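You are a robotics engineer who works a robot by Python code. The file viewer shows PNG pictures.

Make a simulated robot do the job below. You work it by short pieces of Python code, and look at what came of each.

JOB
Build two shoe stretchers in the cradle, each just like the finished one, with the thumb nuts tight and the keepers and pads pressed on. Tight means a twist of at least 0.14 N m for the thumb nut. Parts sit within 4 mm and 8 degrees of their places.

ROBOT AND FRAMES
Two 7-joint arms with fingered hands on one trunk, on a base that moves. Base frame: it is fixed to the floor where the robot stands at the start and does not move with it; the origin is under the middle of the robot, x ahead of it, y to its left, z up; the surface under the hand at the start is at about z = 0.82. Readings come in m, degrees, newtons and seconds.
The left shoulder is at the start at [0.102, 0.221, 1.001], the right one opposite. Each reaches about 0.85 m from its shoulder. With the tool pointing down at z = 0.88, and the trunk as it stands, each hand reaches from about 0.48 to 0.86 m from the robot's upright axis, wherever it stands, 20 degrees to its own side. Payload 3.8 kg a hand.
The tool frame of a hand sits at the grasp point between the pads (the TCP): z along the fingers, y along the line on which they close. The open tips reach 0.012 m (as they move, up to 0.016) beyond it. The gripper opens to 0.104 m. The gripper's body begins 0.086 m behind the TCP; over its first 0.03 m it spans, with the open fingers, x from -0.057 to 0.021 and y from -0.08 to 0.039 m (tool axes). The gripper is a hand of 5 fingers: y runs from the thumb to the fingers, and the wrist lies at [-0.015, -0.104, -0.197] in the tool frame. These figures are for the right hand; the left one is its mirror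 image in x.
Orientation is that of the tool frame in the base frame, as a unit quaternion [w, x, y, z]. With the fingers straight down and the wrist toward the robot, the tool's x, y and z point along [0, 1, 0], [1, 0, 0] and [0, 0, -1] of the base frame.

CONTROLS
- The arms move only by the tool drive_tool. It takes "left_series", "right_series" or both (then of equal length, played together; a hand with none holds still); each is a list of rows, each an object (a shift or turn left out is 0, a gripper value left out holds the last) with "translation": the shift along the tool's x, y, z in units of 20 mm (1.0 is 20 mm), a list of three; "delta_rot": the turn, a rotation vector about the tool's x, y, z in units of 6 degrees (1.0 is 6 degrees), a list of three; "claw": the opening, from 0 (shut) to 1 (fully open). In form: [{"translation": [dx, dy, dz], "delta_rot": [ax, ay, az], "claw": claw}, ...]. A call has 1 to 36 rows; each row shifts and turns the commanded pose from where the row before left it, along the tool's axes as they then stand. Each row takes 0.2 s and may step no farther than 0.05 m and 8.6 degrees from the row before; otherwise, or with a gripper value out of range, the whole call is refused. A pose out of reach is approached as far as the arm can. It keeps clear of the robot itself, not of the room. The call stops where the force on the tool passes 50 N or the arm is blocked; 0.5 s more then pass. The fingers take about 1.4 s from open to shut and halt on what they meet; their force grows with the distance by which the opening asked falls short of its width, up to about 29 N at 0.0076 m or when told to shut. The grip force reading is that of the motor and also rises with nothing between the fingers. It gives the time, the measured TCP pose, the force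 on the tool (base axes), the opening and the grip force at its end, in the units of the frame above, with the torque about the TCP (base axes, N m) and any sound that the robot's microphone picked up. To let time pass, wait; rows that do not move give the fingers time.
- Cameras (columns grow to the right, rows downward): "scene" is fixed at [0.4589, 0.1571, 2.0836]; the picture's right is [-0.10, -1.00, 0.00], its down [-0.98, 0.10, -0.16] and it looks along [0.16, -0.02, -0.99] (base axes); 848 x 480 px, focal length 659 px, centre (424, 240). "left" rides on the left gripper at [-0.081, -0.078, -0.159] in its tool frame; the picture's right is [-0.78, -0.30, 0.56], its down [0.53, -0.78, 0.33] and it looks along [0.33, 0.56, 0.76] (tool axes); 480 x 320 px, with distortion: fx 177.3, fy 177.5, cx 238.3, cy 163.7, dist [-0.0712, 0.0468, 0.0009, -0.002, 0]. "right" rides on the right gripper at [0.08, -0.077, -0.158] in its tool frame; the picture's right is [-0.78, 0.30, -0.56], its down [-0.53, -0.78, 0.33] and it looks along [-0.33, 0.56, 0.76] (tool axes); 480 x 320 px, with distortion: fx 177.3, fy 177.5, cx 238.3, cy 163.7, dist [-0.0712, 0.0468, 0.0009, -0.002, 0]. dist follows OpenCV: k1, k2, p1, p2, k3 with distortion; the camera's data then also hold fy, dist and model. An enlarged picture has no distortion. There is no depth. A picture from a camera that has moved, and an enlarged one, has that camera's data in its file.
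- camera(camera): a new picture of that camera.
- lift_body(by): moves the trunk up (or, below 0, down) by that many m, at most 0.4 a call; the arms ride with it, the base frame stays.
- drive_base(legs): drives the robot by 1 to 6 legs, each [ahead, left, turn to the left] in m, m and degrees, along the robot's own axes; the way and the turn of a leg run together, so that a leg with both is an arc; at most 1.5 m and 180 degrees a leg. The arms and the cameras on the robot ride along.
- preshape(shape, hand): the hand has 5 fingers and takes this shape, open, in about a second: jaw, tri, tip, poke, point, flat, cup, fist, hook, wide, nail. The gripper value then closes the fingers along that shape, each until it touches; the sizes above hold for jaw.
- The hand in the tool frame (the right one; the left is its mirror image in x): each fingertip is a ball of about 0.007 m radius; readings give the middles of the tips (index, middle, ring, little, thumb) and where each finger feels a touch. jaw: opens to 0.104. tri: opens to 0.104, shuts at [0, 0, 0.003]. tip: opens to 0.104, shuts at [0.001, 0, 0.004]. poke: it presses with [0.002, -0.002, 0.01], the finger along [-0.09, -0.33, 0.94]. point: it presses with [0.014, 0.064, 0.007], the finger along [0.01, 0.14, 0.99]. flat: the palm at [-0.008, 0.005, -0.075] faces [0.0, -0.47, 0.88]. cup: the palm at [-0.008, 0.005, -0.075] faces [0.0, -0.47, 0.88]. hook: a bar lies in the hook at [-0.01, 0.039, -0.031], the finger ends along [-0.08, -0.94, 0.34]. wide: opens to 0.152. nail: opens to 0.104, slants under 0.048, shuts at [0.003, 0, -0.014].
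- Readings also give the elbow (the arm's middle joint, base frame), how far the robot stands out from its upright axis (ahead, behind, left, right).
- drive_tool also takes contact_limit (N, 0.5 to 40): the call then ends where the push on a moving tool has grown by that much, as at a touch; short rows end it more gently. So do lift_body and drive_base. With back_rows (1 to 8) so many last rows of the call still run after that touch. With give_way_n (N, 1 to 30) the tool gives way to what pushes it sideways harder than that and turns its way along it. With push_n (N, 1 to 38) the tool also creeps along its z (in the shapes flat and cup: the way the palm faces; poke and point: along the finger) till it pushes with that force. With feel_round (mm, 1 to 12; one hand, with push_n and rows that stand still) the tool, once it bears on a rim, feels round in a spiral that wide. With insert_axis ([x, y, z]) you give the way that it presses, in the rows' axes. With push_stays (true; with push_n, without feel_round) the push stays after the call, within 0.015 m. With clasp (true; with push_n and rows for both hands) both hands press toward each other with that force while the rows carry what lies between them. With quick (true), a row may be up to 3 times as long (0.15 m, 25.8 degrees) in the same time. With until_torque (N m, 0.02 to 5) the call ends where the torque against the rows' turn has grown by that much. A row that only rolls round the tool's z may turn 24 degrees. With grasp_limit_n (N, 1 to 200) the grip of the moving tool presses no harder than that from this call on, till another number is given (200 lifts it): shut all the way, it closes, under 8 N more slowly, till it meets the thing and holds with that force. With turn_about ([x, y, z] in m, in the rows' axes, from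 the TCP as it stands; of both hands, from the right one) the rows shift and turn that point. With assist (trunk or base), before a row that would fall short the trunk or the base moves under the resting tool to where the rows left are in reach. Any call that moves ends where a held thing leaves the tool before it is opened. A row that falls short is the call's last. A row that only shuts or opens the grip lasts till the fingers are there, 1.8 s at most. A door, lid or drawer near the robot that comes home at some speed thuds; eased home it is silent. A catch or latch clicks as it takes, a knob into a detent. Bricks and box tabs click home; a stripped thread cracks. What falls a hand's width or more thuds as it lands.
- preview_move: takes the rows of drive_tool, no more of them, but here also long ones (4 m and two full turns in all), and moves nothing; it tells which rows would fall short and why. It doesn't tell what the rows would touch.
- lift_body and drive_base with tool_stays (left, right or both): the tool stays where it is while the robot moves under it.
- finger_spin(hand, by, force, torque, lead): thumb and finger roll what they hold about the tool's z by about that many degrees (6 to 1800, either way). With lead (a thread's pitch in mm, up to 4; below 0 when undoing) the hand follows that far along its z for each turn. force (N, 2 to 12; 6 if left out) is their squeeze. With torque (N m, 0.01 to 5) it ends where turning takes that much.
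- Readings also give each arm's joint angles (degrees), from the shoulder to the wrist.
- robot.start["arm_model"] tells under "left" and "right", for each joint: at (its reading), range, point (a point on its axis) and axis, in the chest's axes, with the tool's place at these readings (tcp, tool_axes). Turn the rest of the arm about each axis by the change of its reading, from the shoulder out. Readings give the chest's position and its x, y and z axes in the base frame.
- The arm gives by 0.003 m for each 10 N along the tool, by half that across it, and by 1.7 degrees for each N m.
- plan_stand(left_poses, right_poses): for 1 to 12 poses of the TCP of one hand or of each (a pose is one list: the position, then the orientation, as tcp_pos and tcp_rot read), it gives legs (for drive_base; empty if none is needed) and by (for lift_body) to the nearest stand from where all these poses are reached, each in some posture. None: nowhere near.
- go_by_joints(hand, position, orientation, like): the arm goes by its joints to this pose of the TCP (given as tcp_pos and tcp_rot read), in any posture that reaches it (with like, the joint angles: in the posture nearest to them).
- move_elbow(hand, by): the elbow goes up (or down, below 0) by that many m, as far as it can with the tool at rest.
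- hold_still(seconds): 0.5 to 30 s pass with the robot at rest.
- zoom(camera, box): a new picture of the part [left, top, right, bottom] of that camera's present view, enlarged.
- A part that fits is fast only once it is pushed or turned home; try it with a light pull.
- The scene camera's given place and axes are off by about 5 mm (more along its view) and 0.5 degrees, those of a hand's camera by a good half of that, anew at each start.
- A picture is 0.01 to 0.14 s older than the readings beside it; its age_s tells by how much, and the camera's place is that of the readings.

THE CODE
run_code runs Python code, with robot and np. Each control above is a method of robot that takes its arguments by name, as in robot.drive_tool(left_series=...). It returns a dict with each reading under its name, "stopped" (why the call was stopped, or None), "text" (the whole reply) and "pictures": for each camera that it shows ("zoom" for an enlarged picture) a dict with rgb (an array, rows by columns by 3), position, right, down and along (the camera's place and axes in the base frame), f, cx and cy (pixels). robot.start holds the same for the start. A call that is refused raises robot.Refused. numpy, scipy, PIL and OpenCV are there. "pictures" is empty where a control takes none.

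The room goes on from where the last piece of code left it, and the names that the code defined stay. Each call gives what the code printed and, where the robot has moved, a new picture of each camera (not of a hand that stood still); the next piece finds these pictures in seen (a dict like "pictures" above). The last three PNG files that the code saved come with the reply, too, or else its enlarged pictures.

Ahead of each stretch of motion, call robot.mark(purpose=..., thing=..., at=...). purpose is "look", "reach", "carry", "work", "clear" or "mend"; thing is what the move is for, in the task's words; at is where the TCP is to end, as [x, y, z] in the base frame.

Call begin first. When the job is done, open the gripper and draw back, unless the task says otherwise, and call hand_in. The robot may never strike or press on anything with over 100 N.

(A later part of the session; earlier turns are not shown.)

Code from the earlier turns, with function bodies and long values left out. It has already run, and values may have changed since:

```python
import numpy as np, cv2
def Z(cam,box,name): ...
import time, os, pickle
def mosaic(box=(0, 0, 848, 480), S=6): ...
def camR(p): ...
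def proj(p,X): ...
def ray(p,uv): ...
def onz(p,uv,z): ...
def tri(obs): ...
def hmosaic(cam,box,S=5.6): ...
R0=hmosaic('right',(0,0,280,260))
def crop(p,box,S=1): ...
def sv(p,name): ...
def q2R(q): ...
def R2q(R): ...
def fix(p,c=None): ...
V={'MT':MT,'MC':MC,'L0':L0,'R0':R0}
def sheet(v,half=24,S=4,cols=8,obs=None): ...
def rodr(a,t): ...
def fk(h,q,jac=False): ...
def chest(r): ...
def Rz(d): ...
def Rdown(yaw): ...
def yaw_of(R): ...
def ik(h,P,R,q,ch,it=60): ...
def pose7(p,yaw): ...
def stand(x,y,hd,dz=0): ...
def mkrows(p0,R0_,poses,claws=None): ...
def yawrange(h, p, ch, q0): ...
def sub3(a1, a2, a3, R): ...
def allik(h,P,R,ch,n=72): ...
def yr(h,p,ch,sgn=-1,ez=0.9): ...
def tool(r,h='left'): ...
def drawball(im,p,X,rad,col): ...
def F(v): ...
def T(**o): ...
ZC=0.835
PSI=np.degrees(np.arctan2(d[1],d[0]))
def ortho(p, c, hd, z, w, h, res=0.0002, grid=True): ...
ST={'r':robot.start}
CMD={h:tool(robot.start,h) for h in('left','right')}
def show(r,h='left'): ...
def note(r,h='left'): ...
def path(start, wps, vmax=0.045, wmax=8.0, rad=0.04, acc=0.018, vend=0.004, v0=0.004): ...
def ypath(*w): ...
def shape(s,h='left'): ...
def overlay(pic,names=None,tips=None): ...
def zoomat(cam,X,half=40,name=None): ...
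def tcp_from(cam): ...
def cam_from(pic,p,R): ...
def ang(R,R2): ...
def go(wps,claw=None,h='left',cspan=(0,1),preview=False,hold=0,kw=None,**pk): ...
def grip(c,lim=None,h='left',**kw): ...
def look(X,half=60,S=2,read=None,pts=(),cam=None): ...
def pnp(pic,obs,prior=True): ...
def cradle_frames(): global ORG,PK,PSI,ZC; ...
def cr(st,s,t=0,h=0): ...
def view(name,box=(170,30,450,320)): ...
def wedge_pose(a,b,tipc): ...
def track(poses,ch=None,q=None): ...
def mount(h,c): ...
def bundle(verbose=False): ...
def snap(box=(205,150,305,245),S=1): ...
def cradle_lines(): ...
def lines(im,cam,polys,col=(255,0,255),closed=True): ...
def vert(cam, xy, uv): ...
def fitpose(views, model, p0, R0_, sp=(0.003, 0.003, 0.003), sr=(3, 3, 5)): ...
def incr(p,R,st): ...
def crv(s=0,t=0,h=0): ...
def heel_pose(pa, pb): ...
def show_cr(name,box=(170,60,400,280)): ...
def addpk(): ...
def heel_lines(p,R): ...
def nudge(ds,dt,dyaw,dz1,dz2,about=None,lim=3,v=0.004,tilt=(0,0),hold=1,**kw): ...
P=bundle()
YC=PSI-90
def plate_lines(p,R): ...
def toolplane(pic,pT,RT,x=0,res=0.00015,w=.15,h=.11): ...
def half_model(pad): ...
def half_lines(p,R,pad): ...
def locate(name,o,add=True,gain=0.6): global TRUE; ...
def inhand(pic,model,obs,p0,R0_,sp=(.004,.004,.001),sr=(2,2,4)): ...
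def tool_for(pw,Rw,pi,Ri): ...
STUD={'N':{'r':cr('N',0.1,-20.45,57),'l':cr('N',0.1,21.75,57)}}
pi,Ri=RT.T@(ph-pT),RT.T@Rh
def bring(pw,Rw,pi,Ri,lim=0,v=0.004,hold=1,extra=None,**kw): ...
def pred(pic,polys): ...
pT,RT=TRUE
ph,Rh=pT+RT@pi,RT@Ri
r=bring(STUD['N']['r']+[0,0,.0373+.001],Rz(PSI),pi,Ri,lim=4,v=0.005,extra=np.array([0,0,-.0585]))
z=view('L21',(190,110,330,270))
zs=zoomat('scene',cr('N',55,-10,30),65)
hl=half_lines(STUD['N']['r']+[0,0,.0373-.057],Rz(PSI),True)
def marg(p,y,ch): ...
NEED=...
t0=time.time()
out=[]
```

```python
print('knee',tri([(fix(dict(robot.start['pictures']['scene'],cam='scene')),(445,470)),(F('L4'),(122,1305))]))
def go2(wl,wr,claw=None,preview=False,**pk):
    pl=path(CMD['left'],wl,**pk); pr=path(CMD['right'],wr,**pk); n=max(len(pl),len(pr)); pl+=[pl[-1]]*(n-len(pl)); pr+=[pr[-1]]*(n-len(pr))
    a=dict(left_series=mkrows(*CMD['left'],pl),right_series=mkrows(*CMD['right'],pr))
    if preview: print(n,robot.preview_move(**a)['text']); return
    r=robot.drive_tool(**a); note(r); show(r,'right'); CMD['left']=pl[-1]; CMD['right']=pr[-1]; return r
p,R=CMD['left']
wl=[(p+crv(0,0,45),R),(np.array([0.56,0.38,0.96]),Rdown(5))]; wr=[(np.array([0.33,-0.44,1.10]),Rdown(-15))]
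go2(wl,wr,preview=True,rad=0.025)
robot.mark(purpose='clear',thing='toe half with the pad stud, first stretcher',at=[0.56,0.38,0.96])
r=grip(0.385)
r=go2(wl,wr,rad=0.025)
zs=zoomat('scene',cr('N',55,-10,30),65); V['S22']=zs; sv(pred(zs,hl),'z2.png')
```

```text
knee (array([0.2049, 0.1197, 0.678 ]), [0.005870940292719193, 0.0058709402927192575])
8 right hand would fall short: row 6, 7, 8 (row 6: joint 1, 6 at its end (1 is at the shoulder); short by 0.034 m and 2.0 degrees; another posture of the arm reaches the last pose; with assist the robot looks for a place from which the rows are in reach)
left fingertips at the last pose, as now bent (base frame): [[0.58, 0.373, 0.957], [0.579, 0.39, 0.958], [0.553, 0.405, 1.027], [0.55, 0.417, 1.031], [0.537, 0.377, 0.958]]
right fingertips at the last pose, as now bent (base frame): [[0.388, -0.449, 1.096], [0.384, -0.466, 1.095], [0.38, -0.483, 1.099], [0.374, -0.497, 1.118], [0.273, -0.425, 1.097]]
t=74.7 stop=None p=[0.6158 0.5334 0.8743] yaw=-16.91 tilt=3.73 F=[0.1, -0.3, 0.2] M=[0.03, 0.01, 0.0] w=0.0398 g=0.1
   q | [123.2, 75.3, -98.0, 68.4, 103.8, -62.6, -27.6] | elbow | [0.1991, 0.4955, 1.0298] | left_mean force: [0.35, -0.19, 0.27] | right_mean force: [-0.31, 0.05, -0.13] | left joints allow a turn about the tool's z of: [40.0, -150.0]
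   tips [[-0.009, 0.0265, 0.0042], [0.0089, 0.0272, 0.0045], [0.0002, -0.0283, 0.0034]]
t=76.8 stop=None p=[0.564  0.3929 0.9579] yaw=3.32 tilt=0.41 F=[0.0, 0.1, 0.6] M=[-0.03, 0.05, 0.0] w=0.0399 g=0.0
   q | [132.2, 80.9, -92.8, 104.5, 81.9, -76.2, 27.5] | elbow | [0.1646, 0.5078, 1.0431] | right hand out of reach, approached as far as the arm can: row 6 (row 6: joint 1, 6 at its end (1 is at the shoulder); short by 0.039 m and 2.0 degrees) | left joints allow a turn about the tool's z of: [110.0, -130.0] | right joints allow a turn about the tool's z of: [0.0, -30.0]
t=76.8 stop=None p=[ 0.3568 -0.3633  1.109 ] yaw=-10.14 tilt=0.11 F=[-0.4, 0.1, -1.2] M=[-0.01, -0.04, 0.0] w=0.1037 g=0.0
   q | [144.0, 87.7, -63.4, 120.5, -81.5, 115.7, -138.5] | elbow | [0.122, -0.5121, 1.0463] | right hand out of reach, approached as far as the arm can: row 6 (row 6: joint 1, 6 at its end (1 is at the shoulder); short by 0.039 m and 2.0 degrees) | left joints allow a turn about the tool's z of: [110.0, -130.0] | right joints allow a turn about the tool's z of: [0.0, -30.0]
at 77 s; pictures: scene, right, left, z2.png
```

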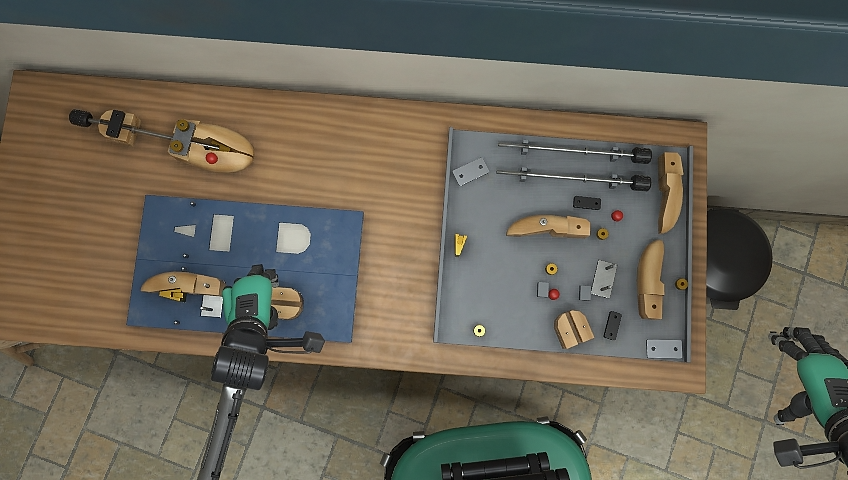

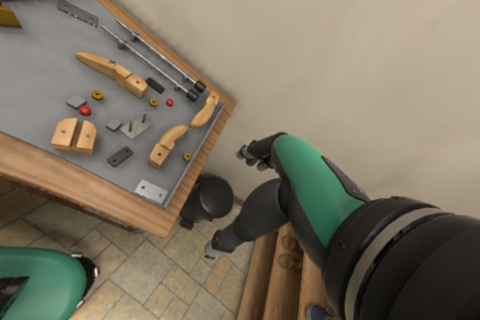

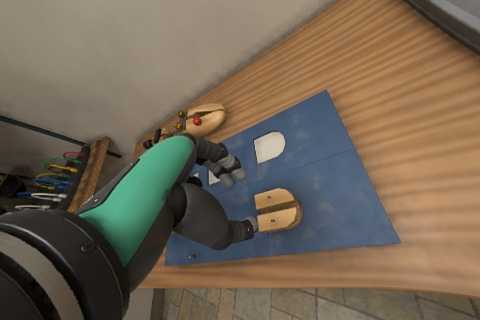

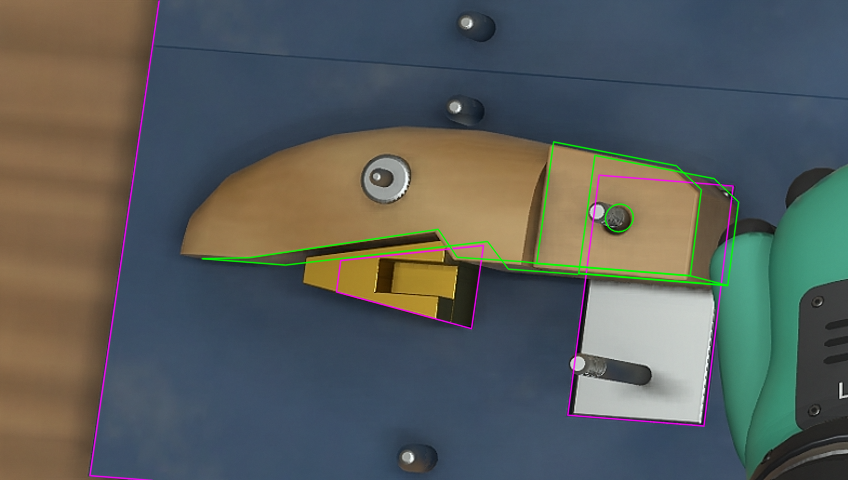

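```python
CMD['right']=tool(ST['r'],'right'); CMD['left']=tool(ST['r'])
s0=fix(dict(robot.start['pictures']['scene'],cam='scene'))
for uv in((10,339),(400,372),(705,393)):
    X=onz(s0,uv,0.821); print(X,(X@Rz(-10.6))[:2])
R2=hmosaic('right',(0,130,240,320),S=3); sv(R2,'z1.png')
z=robot.zoom(camera='scene',box=[360,350,620,480])['pictures']['zoom']; z['cam']='scene'; sv(z,'z2.png'); ZK=z
MT2=mosaic((425,115,715,375)); V['MT2']=MT2
```

```text
[0.559  0.9133 0.821 ] [0.3815 1.0006]
[0.4175 0.1917 0.821 ] [0.3751 0.2652]
[ 0.3158 -0.3722  0.821 ] [ 0.3789 -0.3077]
at 77 s; pictures: z1.png, z2.png
```

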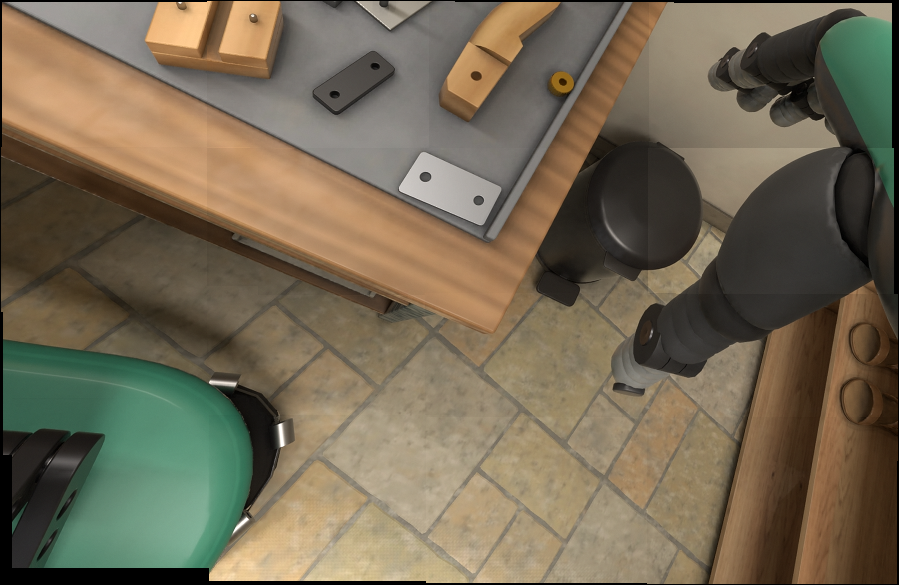

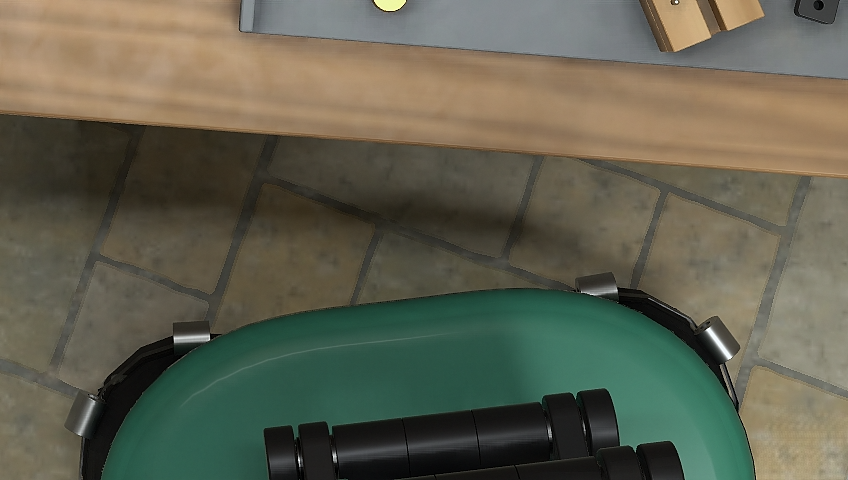

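```python
r2=fix(R2); zk=fix(ZK)
print('knee R',tri([(r2,(92,438)),(zk,(597,395))]))
print('knee R alt',tri([(r2,(92,438)),(zk,(660,448))]))
print('wheel',tri([(r2,(225,381)),(zk,(597,286))]),tri([(r2,(284,432)),(zk,(717,339))]))
for uv in((280,455),(283,428)): print('knee L',tri([(zk,uv),(F('L4'),(122,1305))]))
for z in(0.0,0.6,0.68,0.72): print(z,[np.round((onz(r2,uv,z)@Rz(-10.6))[:2],3) for uv in((410,312),(385,313),(0,158),(300,272))])
for z in(.55,.62,.68): print(z,onz(zk,(265,428),z),onz(zk,(610,390),z),onz(zk,(675,442),z))
print(onz(r2,(765,340),0.75),onz(r2,(712,580),0.75),onz(r2,(765,340),0.0),onz(r2,(712,580),0.0))
```

```text
knee R (array([ 0.172 , -0.1212,  0.4208]), [0.001203267705066476, 0.001203267705066433])
knee R alt (array([ 0.1729, -0.1401,  0.5502]), [0.01872215570379998, 0.018722155703799967])
wheel (array([ 0.2159, -0.1777,  0.1565]), [0.0010468257951643581, 0.00104682579516437]) (array([ 0.1605, -0.2764,  0.1515]), [0.0021689179592058665, 0.0021689179592059163])
knee L (array([0.1998, 0.1197, 0.6737]), [0.004479562258174365, 0.004479562258174363])
knee L (array([0.2185, 0.1154, 0.6913]), [0.005463281565558911, 0.005463281565558883])
0.0 [array([ 0.427, -0.318]), array([ 0.41 , -0.279]), array([0.404, 0.326]), array([ 0.418, -0.114])]
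0.6 [array([ 0.386, -0.267]), array([ 0.376, -0.247]), array([0.373, 0.074]), array([ 0.381, -0.159])]
0.68 [array([ 0.38, -0.26]), array([ 0.372, -0.242]), array([0.369, 0.041]), array([ 0.376, -0.165])]
0.72 [array([ 0.377, -0.257]), array([ 0.37, -0.24]), array([0.367, 0.024]), array([ 0.373, -0.168])]
0.55 [0.1973 0.1294 0.55  ] [ 0.1957 -0.109   0.55  ] [ 0.1567 -0.1485  0.55  ]
0.62 [0.2094 0.1305 0.62  ] [ 0.2078 -0.097   0.62  ] [ 0.1707 -0.1347  0.62  ]
0.68 [0.2198 0.1315 0.68  ] [ 0.2183 -0.0867  0.68  ] [ 0.1826 -0.1229  0.68  ]
[ 0.3677 -0.6881  0.75  ] [ 0.1529 -0.6531  0.75  ] [ 0.472  -1.2858  0.    ] [-0.0488 -1.201   0.    ]
at 77 s; pictures: none, as the robot has not moved
```

```python
R3=hmosaic('right',(0,160,200,260)); sv(R3,'z1.png')
sv(crop(R0,(0,850,1000,1550),1.4),'z2.png')
```

```text
at 77 s; pictures: z1.png, z2.png
```

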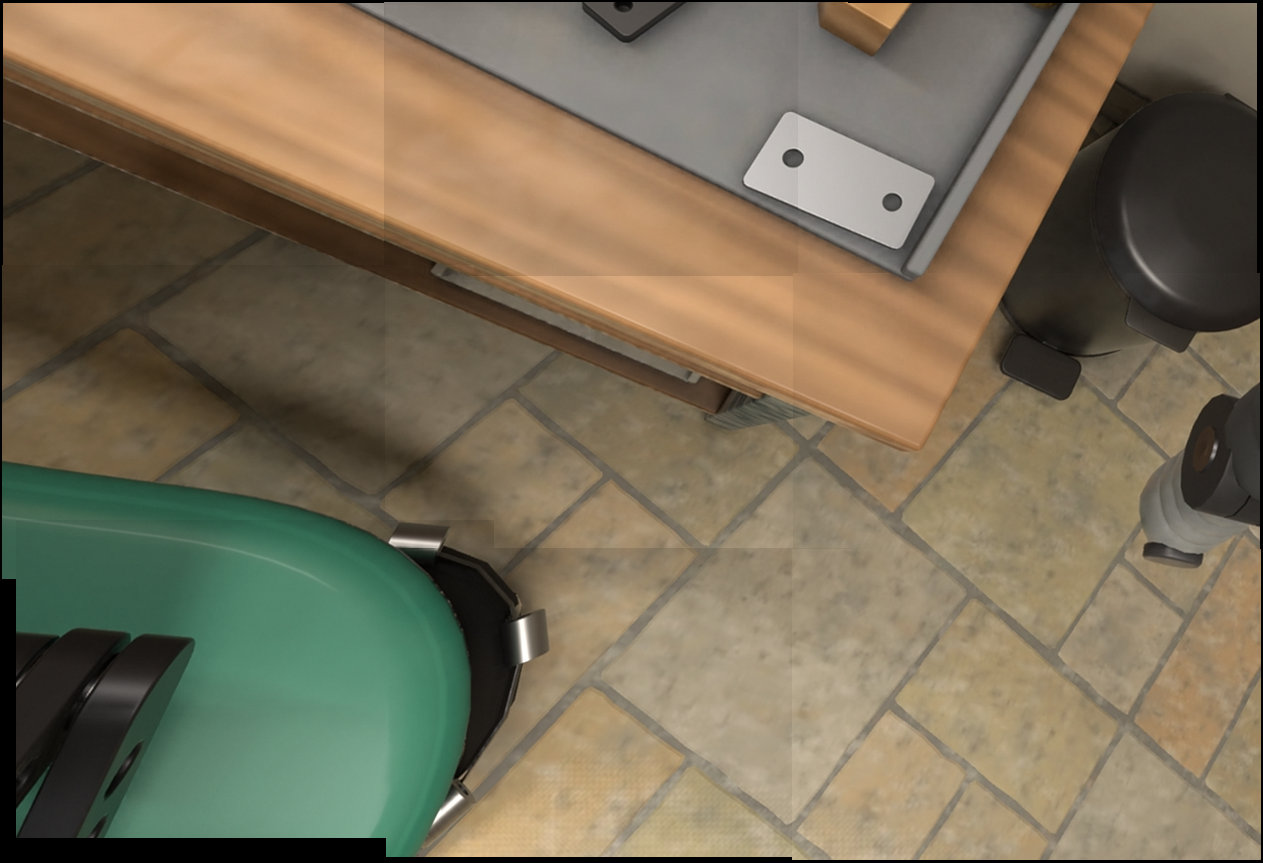

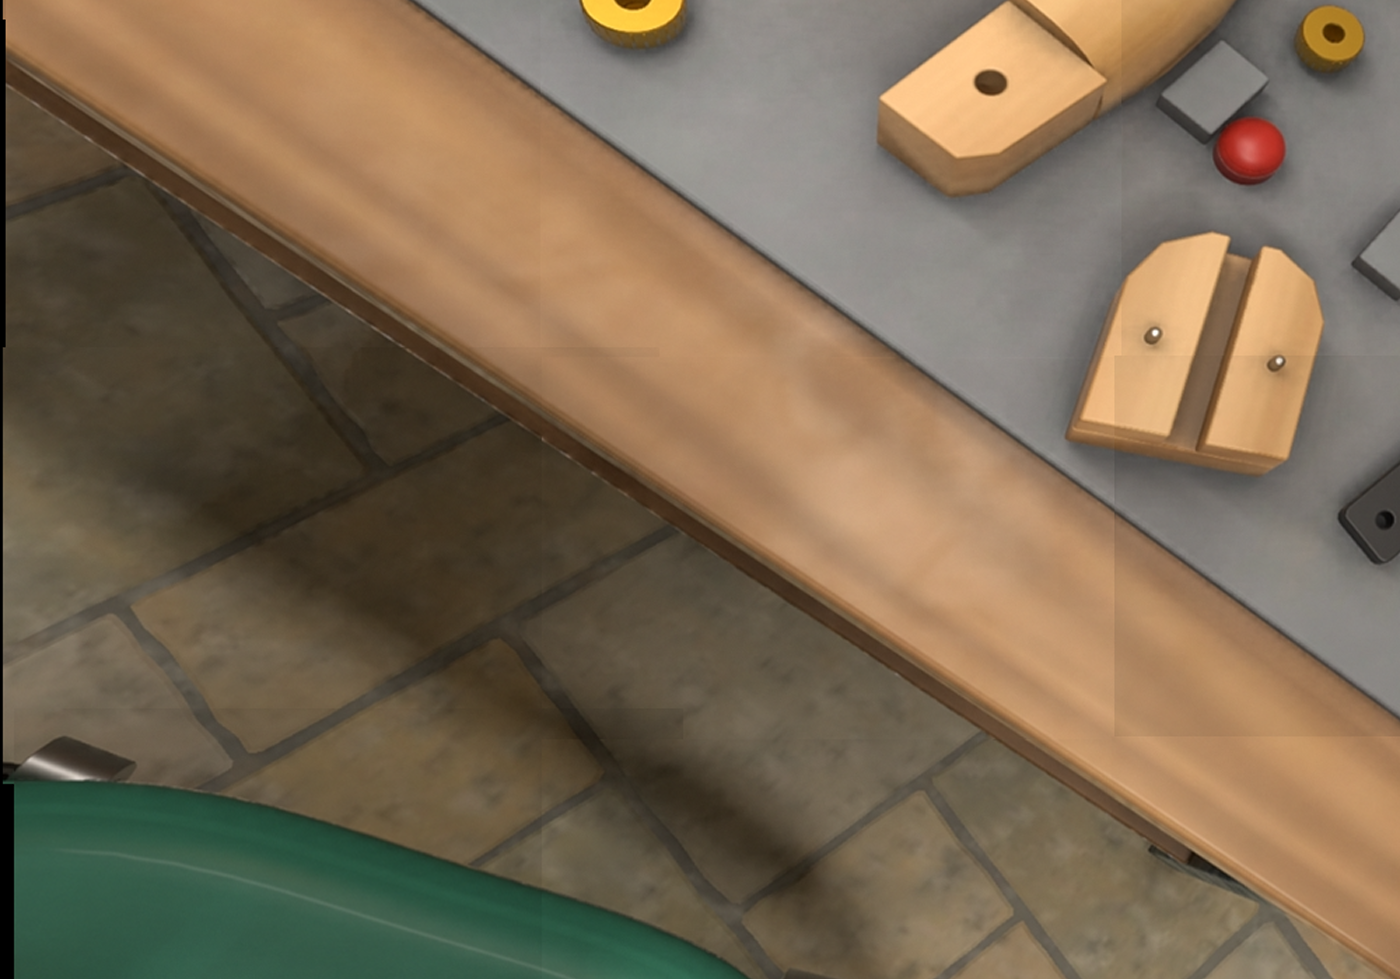

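```python
r3=fix(R3); r0=F('R0'); U=Rz(-10.6)
X,e=tri([(r3,(712,413)),(r0,(1190/1.4,850+864/1.4))]); print('shelf corner',X@U,e)
def plane_uz(cam,uvs):
    out=[]
    for z in(.1,.15,.2,.25,.3): out.append(np.round([(onz(cam,uv,z)@U)[0] for uv in uvs],3).tolist())
    return out
print(plane_uz(r3,[(5,122),(300,247),(700,409)])); print(plane_uz(r0,[(10/1.4,850+86/1.4),(540/1.4,850+437/1.4),(1100/1.4,850+800/1.4)]))
# body outline, seen from the scene camera and the right camera
for z in(.15,.2,.25,.3): print(z,[np.round(onz(zk,uv,z)[:2],3).tolist() for uv in((130,410),(215,338),(300,313),(480,290),(600,294),(690,345),(745,430))],'|',[np.round(onz(r3,uv,z)[:2],3).tolist() for uv in((5,462),(250,497),(400,550),(465,660))])
```

```text
shelf corner [ 0.3961 -0.2646  0.2036] [0.000263679881603626, 0.00026367988160360794]
[[0.401, 0.399, 0.401], [0.399, 0.397, 0.399], [0.396, 0.394, 0.396], [0.393, 0.391, 0.393], [0.391, 0.389, 0.391]]
[[0.399, 0.399, 0.402], [0.397, 0.397, 0.4], [0.395, 0.395, 0.398], [0.393, 0.393, 0.396], [0.392, 0.391, 0.394]]
0.15 [[0.156, 0.237], [0.208, 0.158], [0.22, 0.082], [0.222, -0.077], [0.207, -0.18], [0.156, -0.252], [0.08, -0.289]] | [[0.229, 0.063], [0.229, -0.068], [0.208, -0.17], [0.142, -0.244]]
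0.2 [[0.164, 0.235], [0.214, 0.157], [0.227, 0.084], [0.228, -0.071], [0.214, -0.172], [0.164, -0.242], [0.09, -0.278]] | [[0.232, 0.048], [0.232, -0.077], [0.212, -0.174], [0.149, -0.245]]
0.25 [[0.172, 0.233], [0.221, 0.157], [0.233, 0.085], [0.234, -0.065], [0.22, -0.163], [0.172, -0.231], [0.1, -0.266]] | [[0.235, 0.033], [0.235, -0.086], [0.216, -0.179], [0.156, -0.246]]
0.3 [[0.18, 0.231], [0.227, 0.157], [0.239, 0.087], [0.241, -0.059], [0.227, -0.154], [0.179, -0.221], [0.11, -0.255]] | [[0.238, 0.018], [0.238, -0.095], [0.219, -0.183], [0.162, -0.247]]
at 77 s; pictures: none, as the robot has not moved
```

```python
def uvstand(u,v,hd): 
    X=U@[u,v,0]; return (X[0],X[1],hd)
NEED2=dict(NEED); NEED2['Cpick']=[[NEED['C'][0][0]]]; NEED2['Cplace']=[NEED['C'][0][1:]]; del NEED2['C']
for u,hd in((.112,-10.6),(.078,-20.6),(.053,-30.6),(.033,-45.6)):
    for v in(-.16,-.10,-.04,.02,.08):
        ch=stand(*uvstand(u,v,hd)); m={k:max(min(marg(np.array(p),y,ch) for p,y in opt) for opt in o) for k,o in NEED2.items()}
        print(hd,v,' '.join(f'{k}:{int(x)}' for k,x in m.items()))
```

```text
-10.6 -0.16 plate2:11 Fplate:-1 wedge1:-1 heel2:8 A:-1 D:-1 sp1:37 sp2:47 k1:32 k2:16 s1:38 s2:13 n4:32 n1:20 nutN:46 Cpick:21 Cplace:-1
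-10.6 -0.1 plate2:18 Fplate:40 wedge1:-1 heel2:9 A:-1 D:33 sp1:30 sp2:46 k1:29 k2:20 s1:37 s2:17 n4:21 n1:15 nutN:38 Cpick:-1 Cplace:-1
-10.6 -0.04 plate2:27 Fplate:48 wedge1:14 heel2:12 A:34 D:36 sp1:27 sp2:40 k1:26 k2:18 s1:33 s2:7 n4:9 n1:13 nutN:32 Cpick:-1 Cplace:7
-10.6 0.02 plate2:30 Fplate:47 wedge1:17 heel2:18 A:36 D:24 sp1:25 sp2:29 k1:24 k2:20 s1:29 s2:-1 n4:-1 n1:13 nutN:26 Cpick:-1 Cplace:11
-10.6 0.08 plate2:19 Fplate:45 wedge1:16 heel2:13 A:29 D:12 sp1:14 sp2:16 k1:18 k2:24 s1:26 s2:-1 n4:-1 n1:16 nutN:27 Cpick:-1 Cplace:11
-20.6 -0.16 plate2:9 Fplate:-1 wedge1:-1 heel2:8 A:-1 D:-1 sp1:31 sp2:49 k1:36 k2:14 s1:25 s2:9 n4:28 n1:21 nutN:49 Cpick:35 Cplace:-1
-20.6 -0.1 plate2:15 Fplate:25 wedge1:-1 heel2:11 A:-1 D:-1 sp1:25 sp2:48 k1:30 k2:18 s1:35 s2:21 n4:32 n1:16 nutN:47 Cpick:-1 Cplace:-1
-20.6 -0.04 plate2:23 Fplate:45 wedge1:11 heel2:12 A:31 D:40 sp1:27 sp2:47 k1:26 k2:19 s1:33 s2:19 n4:23 n1:13 nutN:37 Cpick:-1 Cplace:5
-20.6 0.02 plate2:33 Fplate:40 wedge1:13 heel2:19 A:35 D:39 sp1:27 sp2:43 k1:23 k2:18 s1:30 s2:10 n4:11 n1:12 nutN:31 Cpick:-1 Cplace:10
-20.6 0.08 plate2:32 Fplate:36 wedge1:14 heel2:20 A:38 D:27 sp1:18 sp2:32 k1:19 k2:22 s1:27 s2:-1 n4:-1 n1:14 nutN:21 Cpick:-1 Cplace:13
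-30.6 -0.16 plate2:5 Fplate:-1 wedge1:-1 heel2:8 A:-1 D:-1 sp1:27 sp2:48 k1:33 k2:11 s1:-1 s2:3 n4:23 n1:23 nutN:50 Cpick:42 Cplace:-1
-30.6 -0.1 plate2:11 Fplate:-1 wedge1:-1 heel2:10 A:-1 D:-1 sp1:22 sp2:47 k1:36 k2:14 s1:35 s2:15 n4:32 n1:17 nutN:50 Cpick:33 Cplace:-1
-30.6 -0.04 plate2:18 Fplate:39 wedge1:-1 heel2:10 A:-1 D:36 sp1:24 sp2:45 k1:29 k2:19 s1:31 s2:27 n4:30 n1:13 nutN:47 Cpick:-1 Cplace:-1
-30.6 0.02 plate2:27 Fplate:32 wedge1:11 heel2:13 A:34 D:31 sp1:26 sp2:44 k1:25 k2:17 s1:29 s2:21 n4:25 n1:11 nutN:35 Cpick:-1 Cplace:10
-30.6 0.08 plate2:32 Fplate:32 wedge1:11 heel2:18 A:35 D:28 sp1:22 sp2:43 k1:23 k2:19 s1:28 s2:12 n4:14 n1:12 nutN:23 Cpick:-1 Cplace:12
-45.6 -0.16 plate2:-1 Fplate:-1 wedge1:-1 heel2:5 A:-1 D:-1 sp1:-1 sp2:50 k1:27 k2:7 s1:-1 s2:-1 n4:12 n1:13 nutN:38 Cpick:43 Cplace:-1
-45.6 -0.1 plate2:3 Fplate:-1 wedge1:-1 heel2:11 A:-1 D:-1 sp1:19 sp2:43 k1:29 k2:8 s1:27 s2:3 n4:21 n1:11 nutN:47 Cpick:45 Cplace:-1
-45.6 -0.04 plate2:8 Fplate:19 wedge1:-1 heel2:11 A:-1 D:-1 sp1:22 sp2:42 k1:33 k2:11 s1:40 s2:15 n4:26 n1:12 nutN:48 Cpick:43 Cplace:-1
-45.6 0.02 plate2:16 Fplate:27 wedge1:-1 heel2:13 A:24 D:24 sp1:20 sp2:41 k1:37 k2:17 s1:38 s2:23 n4:29 n1:8 nutN:42 Cpick:25 Cplace:7
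-45.6 0.08 plate2:26 Fplate:24 wedge1:14 heel2:13 A:26 D:21 sp1:22 sp2:40 k1:31 k2:10 s1:34 s2:26 n4:31 n1:9 nutN:32 Cpick:-1 Cplace:12
at 77 s; pictures: none, as the robot has not moved
```

```python
robot.mark(purpose='reach',thing='stud plate of the second stretcher',at=[0.55,-0.215,0.873])
r=note(robot.drive_base(legs=[[0.0648,0.0223,-25]])); print(r['robot x, y, heading'],r['chest position'],r['stands out'], (np.array(list(r['robot x, y, heading'][:2])+[0])@U))
CMD['left']=tool(r); CMD['right']=tool(r,'right')
z=view('L23',(200,60,440,300)); sv(overlay(z),'z1.png')
```

```text
t=78.6 stop=None p=[0.7438 0.1256 0.9587] yaw=-21.92 tilt=0.41 F=[-0.5, 1.1, 0.4] M=[0.0, 0.0, -0.03] w=0.0399 g=0.1
   q | [132.2, 81.0, -92.8, 104.5, 82.0, -76.2, 27.3] | elbow | [0.4303, 0.3956, 1.0419]
[0.0675, 0.0037, -25.0] [0.1214, -0.0177, 1.0253] [0.626, 0.381, 0.568, 0.578] [0.0657 0.0161 0.    ]
at 79 s; pictures: scene, right, left, z1.png
```

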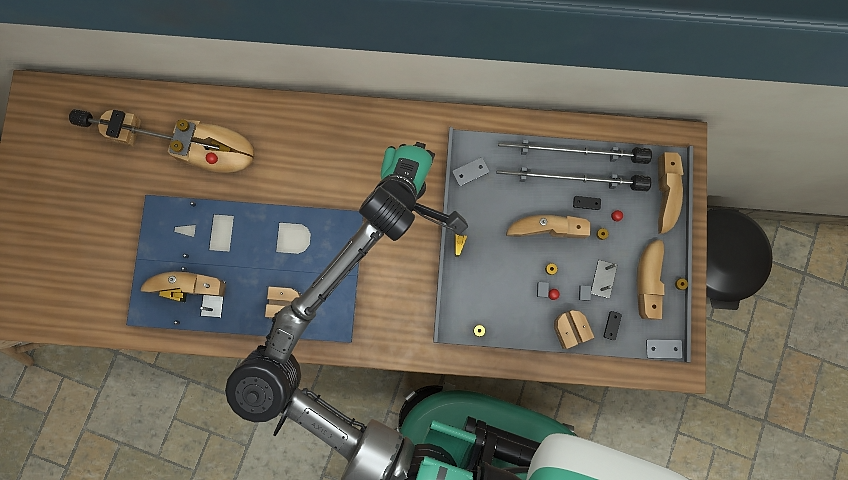

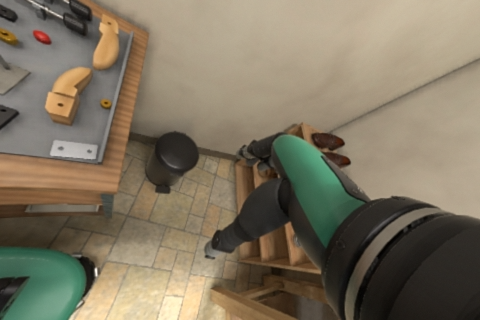

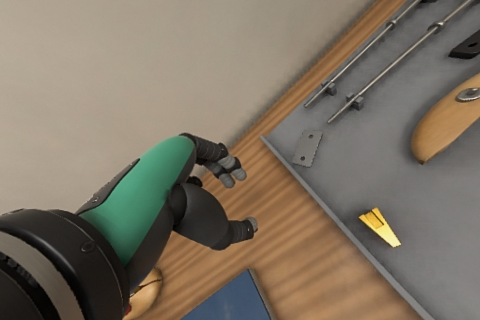

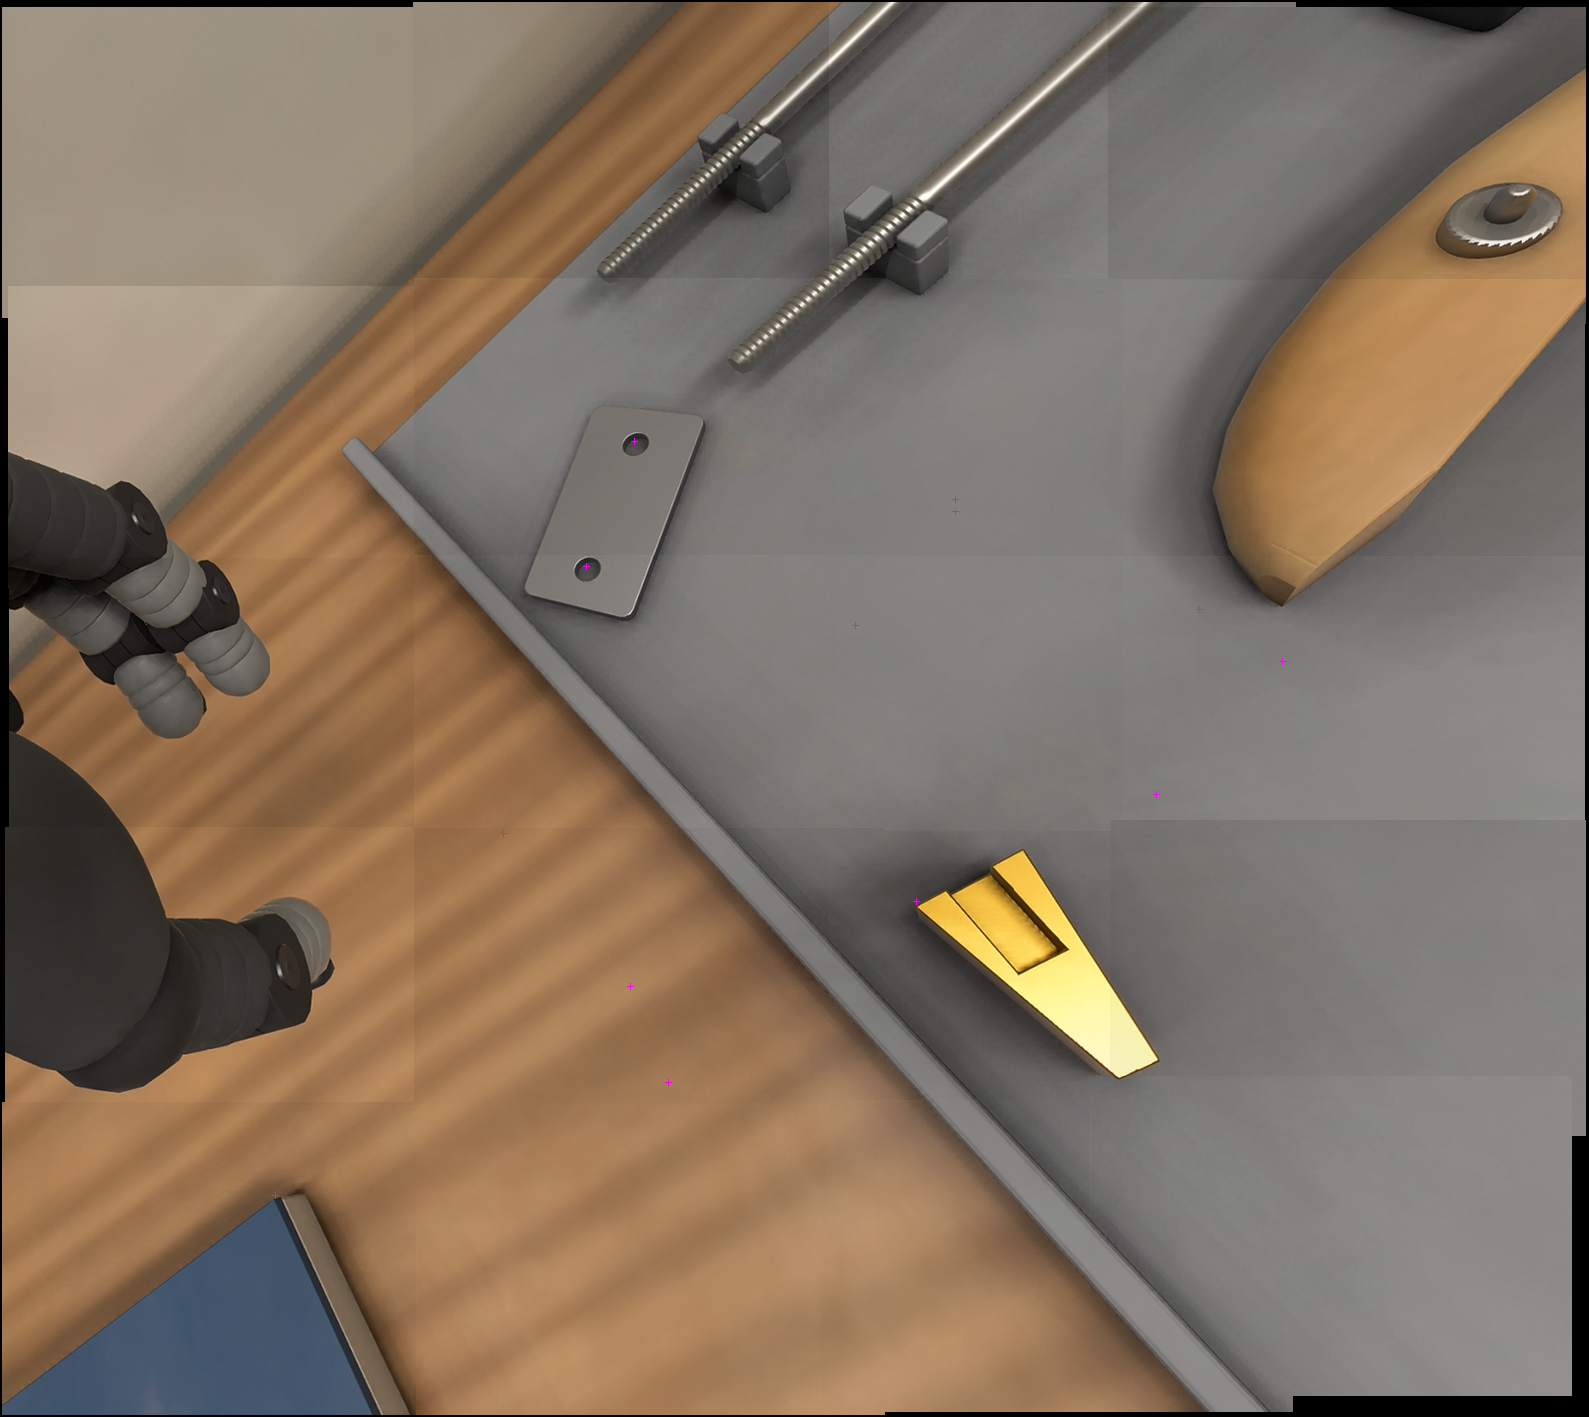

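```python
c=locate('L23',dict(s1a=(587,569),s1b=(635,444),w1a=(916,907),w1b=(1023,850),cFR=(277,1198),Astud=(1520,190)),gain=1)
zt=P['w1a'][2]; tipc=onz(c,np.array([(1119,1079),(1159,1060.)]),zt); rear1,hd1,L1_,_=wedge_pose(P['w1a'],P['w1b'],tipc.mean(0)); print(rear1,hd1,L1_)
gw=rear1+Rz(hd1)@[0.016,0,-0.005]; wy=hd1-90
w=ypath((gw[0]+.003,gw[1]+.003,0.92,wy),(gw[0],gw[1],0.882,wy))
def ok(w,**pk):
    r=go(w,preview=True,**pk); return r['text'].startswith('every row')
if ok(w):
    robot.mark(purpose='reach',thing='wedge of the second stretcher',at=[float(v) for v in gw])
    shape('tip')
    r=go(w,claw=0.32,rad=0.03,hold=1,vend=0.002,acc=0.014)
    z=view('L24',(205,130,345,270)); sv(overlay(z,tips=r),'z1.png')
```

```text
pnp res [0.5, 0.0, -0.4, 0.2, 1.3, -1.1, -0.8, -0.2, -0.7, 0.6, 0.2, 0.5] d [ 0.269  -1.0037  0.0817] [-0.0345 -0.0708  0.0379]
  vision tcp [0.7435 0.1246 0.9594] yaw -21.86 minus cmd [-0.332  -0.9722  0.7264] [0.2293 0.1266 0.0605] minus reading [-0.332  -0.9722  0.7264]
[0.6577 0.0495 0.8596] 162.71871709001417 0.03869587950393821
15 rows: every row is in reach
t=79.5 stop=None p=[0.7448 0.125  0.9583] yaw=-21.76 tilt=0.41 F=[0.2, -0.6, 0.4] M=[0.04, -0.01, 0.0] w=0.0977 g=0.0
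   q | [132.2, 81.0, -92.8, 104.5, 82.0, -76.2, 27.3] | elbow | [0.434, 0.396, 1.0431]
[[-0.0003, 0.058, 0.0032], [0.0094, -0.0034, -0.0441], [0.0249, -0.007, -0.0565], [0.0355, -0.0077, -0.0624], [0.0001, -0.0594, 0.0022]]
t=84.2 stop=None p=[0.6448 0.0525 0.8819] yaw=72.75 tilt=0.11 F=[0.2, -0.6, 0.5] M=[-0.01, -0.03, 0.02] w=0.0329 g=0.1
   q | [141.1, 48.1, -119.2, 107.9, 91.0, -112.8, 147.9] | elbow | [0.5012, 0.27, 1.1198] | left joints allow a turn about the tool's z of: [300.0, -40.0]
   rows 17 err mm [ 2.3469 -1.7149 -0.1   ] deg [0.0172 0.1133 0.0328]
at 84 s; pictures: scene, left, z1.png
```

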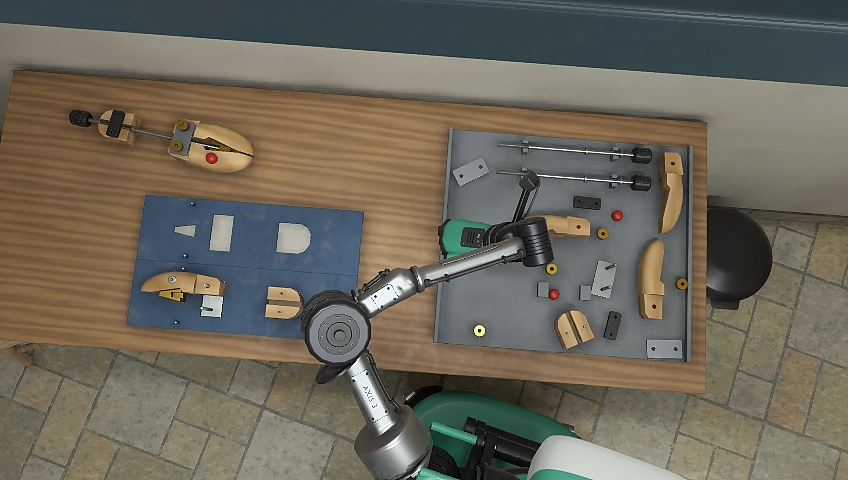

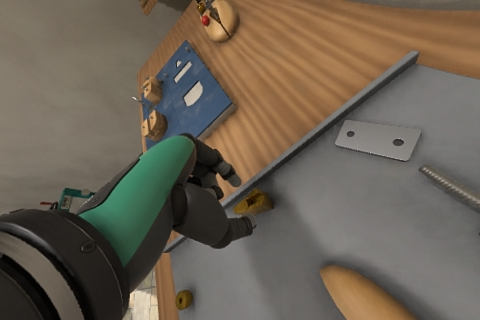

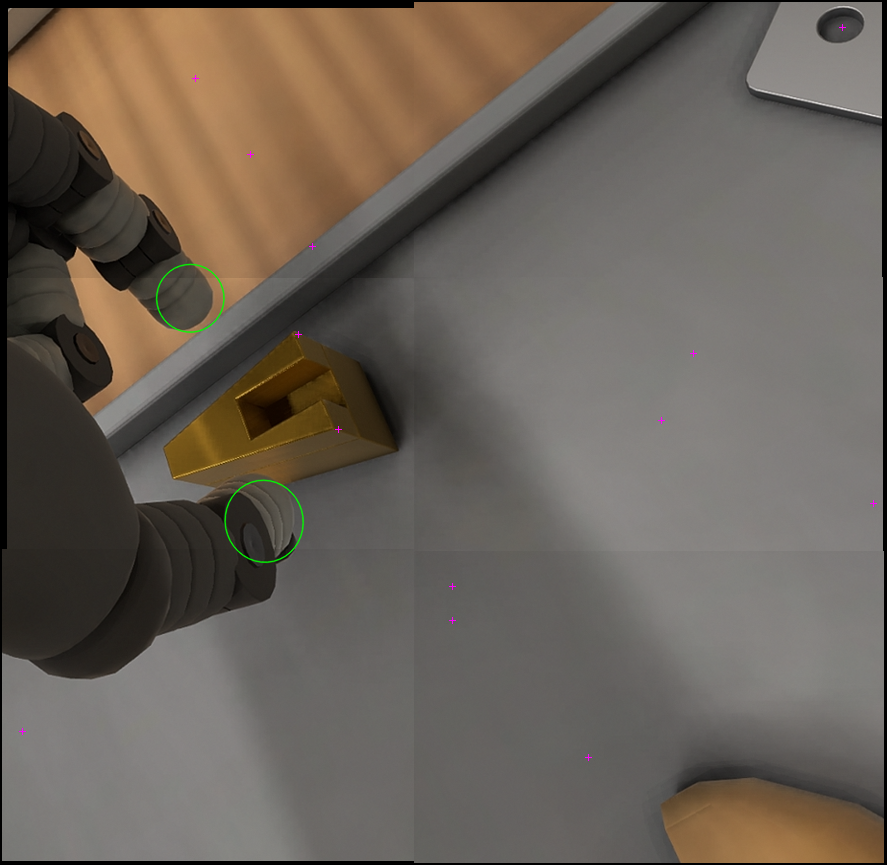

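```python
P['w1c'],P['w1d']=tipc
c=locate('L24',dict(w1a=(293,333),w1b=(334,429),s1a=(840,25),w1c=(164,449),w1d=(173,478)),gain=0.8)
r=go(ypath((gw[0],gw[1],gw[2]+.016,wy),(*gw,wy)),vend=0.002,acc=0.01)
r=grip(0.0,9)
tch=r['left_touch']
if tch[0] and tch[4] and abs(r['left_gripper_width']-0.0103)<0.003:
    p=CMD['left'][0]; t=cr('F',51.3+16.5,-0.7,26+7)
    w=[(p+[0,0,.03],Rdown(wy)),(cr('F',-200,0,46),Rdown(YC+25)),(cr('F',40,0,42),Rdown(YC)),(t,Rdown(YC))]
    if ok(w,rad=0.025):
        robot.mark(purpose='carry',thing='wedge of the second stretcher',at=[float(v) for v in cr('F',68,0,23)])
        r=go(w,rad=0.025,hold=2,vend=0.002,acc=0.014)
        z=show_cr('L25',(205,130,345,270)); zs=zoomat('scene',cr('F',60,0,20),35); V['S25']=zs; sv(pred(zs,[]),'z2.png')
```

```text
pnp res [1.5, -0.1, -0.1, -0.8, -0.2, 0.2, -0.8, -0.3, 0.1, 1.3] d [0.9276 0.232  0.493 ] [-0.0325 -0.0047  0.0045]
  vision tcp [0.6444 0.0526 0.8813] yaw 72.70 minus cmd [ 1.9932 -1.6185 -0.672 ] [-0.059   0.2078 -0.0221] minus reading [-0.3537  0.0964 -0.572 ]
t=85.3 stop=None p=[0.6446 0.055  0.8549] yaw=72.75 tilt=0.36 F=[0.1, -0.2, -0.8] M=[0.0, -0.02, -0.04] w=0.0329 g=0.0
   q | [138.4, 48.8, -120.1, 109.6, 88.6, -110.6, 150.1] | elbow | [0.5066, 0.2691, 1.1101] | left joints allow a turn about the tool's z of: [310.0, -30.0]
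   rows 3 err mm [2.1469 0.7851 0.3419] deg [ 0.0616 -0.357   0.0328]
t=86.6 stop=None p=[0.6441 0.0549 0.8546] yaw=72.75 tilt=0.36 F=[0.2, 0.8, 0.0] M=[0.03, -0.01, 0.01] w=0.0136 g=9.6
   q | [138.4, 48.8, -120.1, 109.7, 88.7, -110.6, 150.2] | elbow | [0.5066, 0.2691, 1.1101] | left_mean force: [-0.16, 0.1, -0.18] | left_touch: [[-0.0027, 0.0063, 0.0038], -, -, -, [-0.0008, -0.0103, 0.0018]] | right_mean force: [0.18, -0.14, -0.38] | left joints allow a turn about the tool's z of: [310.0, -30.0]
   tips [[-0.0012, 0.0117, 0.004], [0.0089, -0.0041, -0.0495], [0.0003, -0.016, 0.0029]]
at 87 s; pictures: scene, left
```

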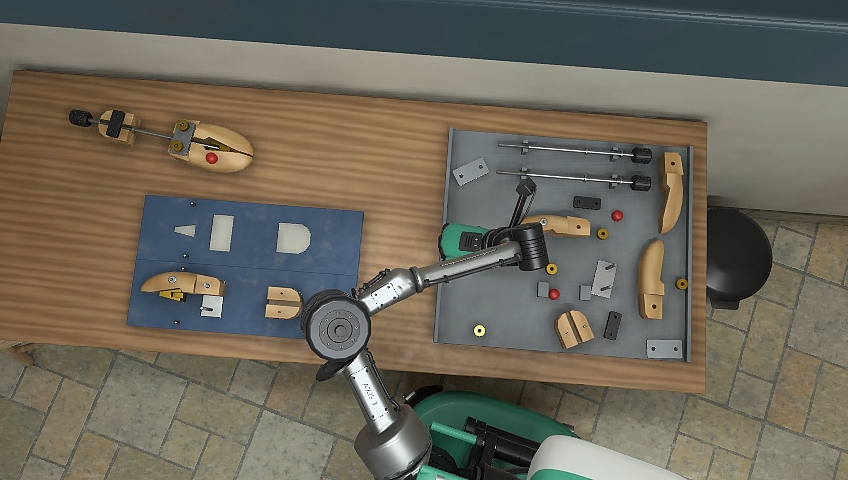

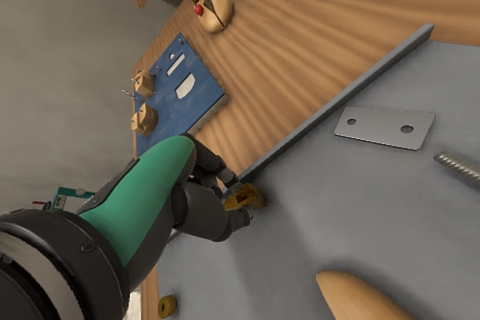

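```python
p=CMD['left'][0]; t=cr('F',51.3+15,-0.7,26+7)
w=[(p+[0,0,.03],Rdown(wy)),(cr('F',-200,0,46),Rdown(YC+25)),(cr('F',40,0,42),Rdown(YC)),(t,Rdown(YC))]
if ok(w,rad=0.025):
    robot.mark(purpose='carry',thing='wedge of the second stretcher',at=[float(v) for v in cr('F',67,0,23)])
    r=go(w,rad=0.025,hold=2,vend=0.002,acc=0.014)
    z=show_cr('L25',(205,130,345,270)); zs=zoomat('scene',cr('F',60,0,20),35); V['S25']=zs; sv(pred(zs,[]),'z2.png')
```

```text
16 rows: every row is in reach
t=90.7 stop=None p=[0.7266 0.5674 0.8712] yaw=-10.39 tilt=0.11 F=[-0.4, 0.3, -0.7] M=[-0.02, 0.02, -0.02] w=0.0133 g=8.8
   q | [148.8, 102.6, -103.3, 54.7, 88.1, -75.9, -35.1] | elbow | [0.3507, 0.4384, 0.9893] | left_mean force: [0.17, 0.63, -1.68] | left_touch: [[-0.0022, 0.0071, 0.004], -, -, -, [-0.0018, -0.0094, 0.0038]] | right_mean force: [0.09, 0.08, 0.33] | left joints allow a turn about the tool's z of: [20.0, -140.0]
   rows 19 err mm [-0.936   0.2528 -1.0976] deg [-0.0732  0.0882  0.248 ]
at 91 s; pictures: scene, left, z1.png, z2.png
```

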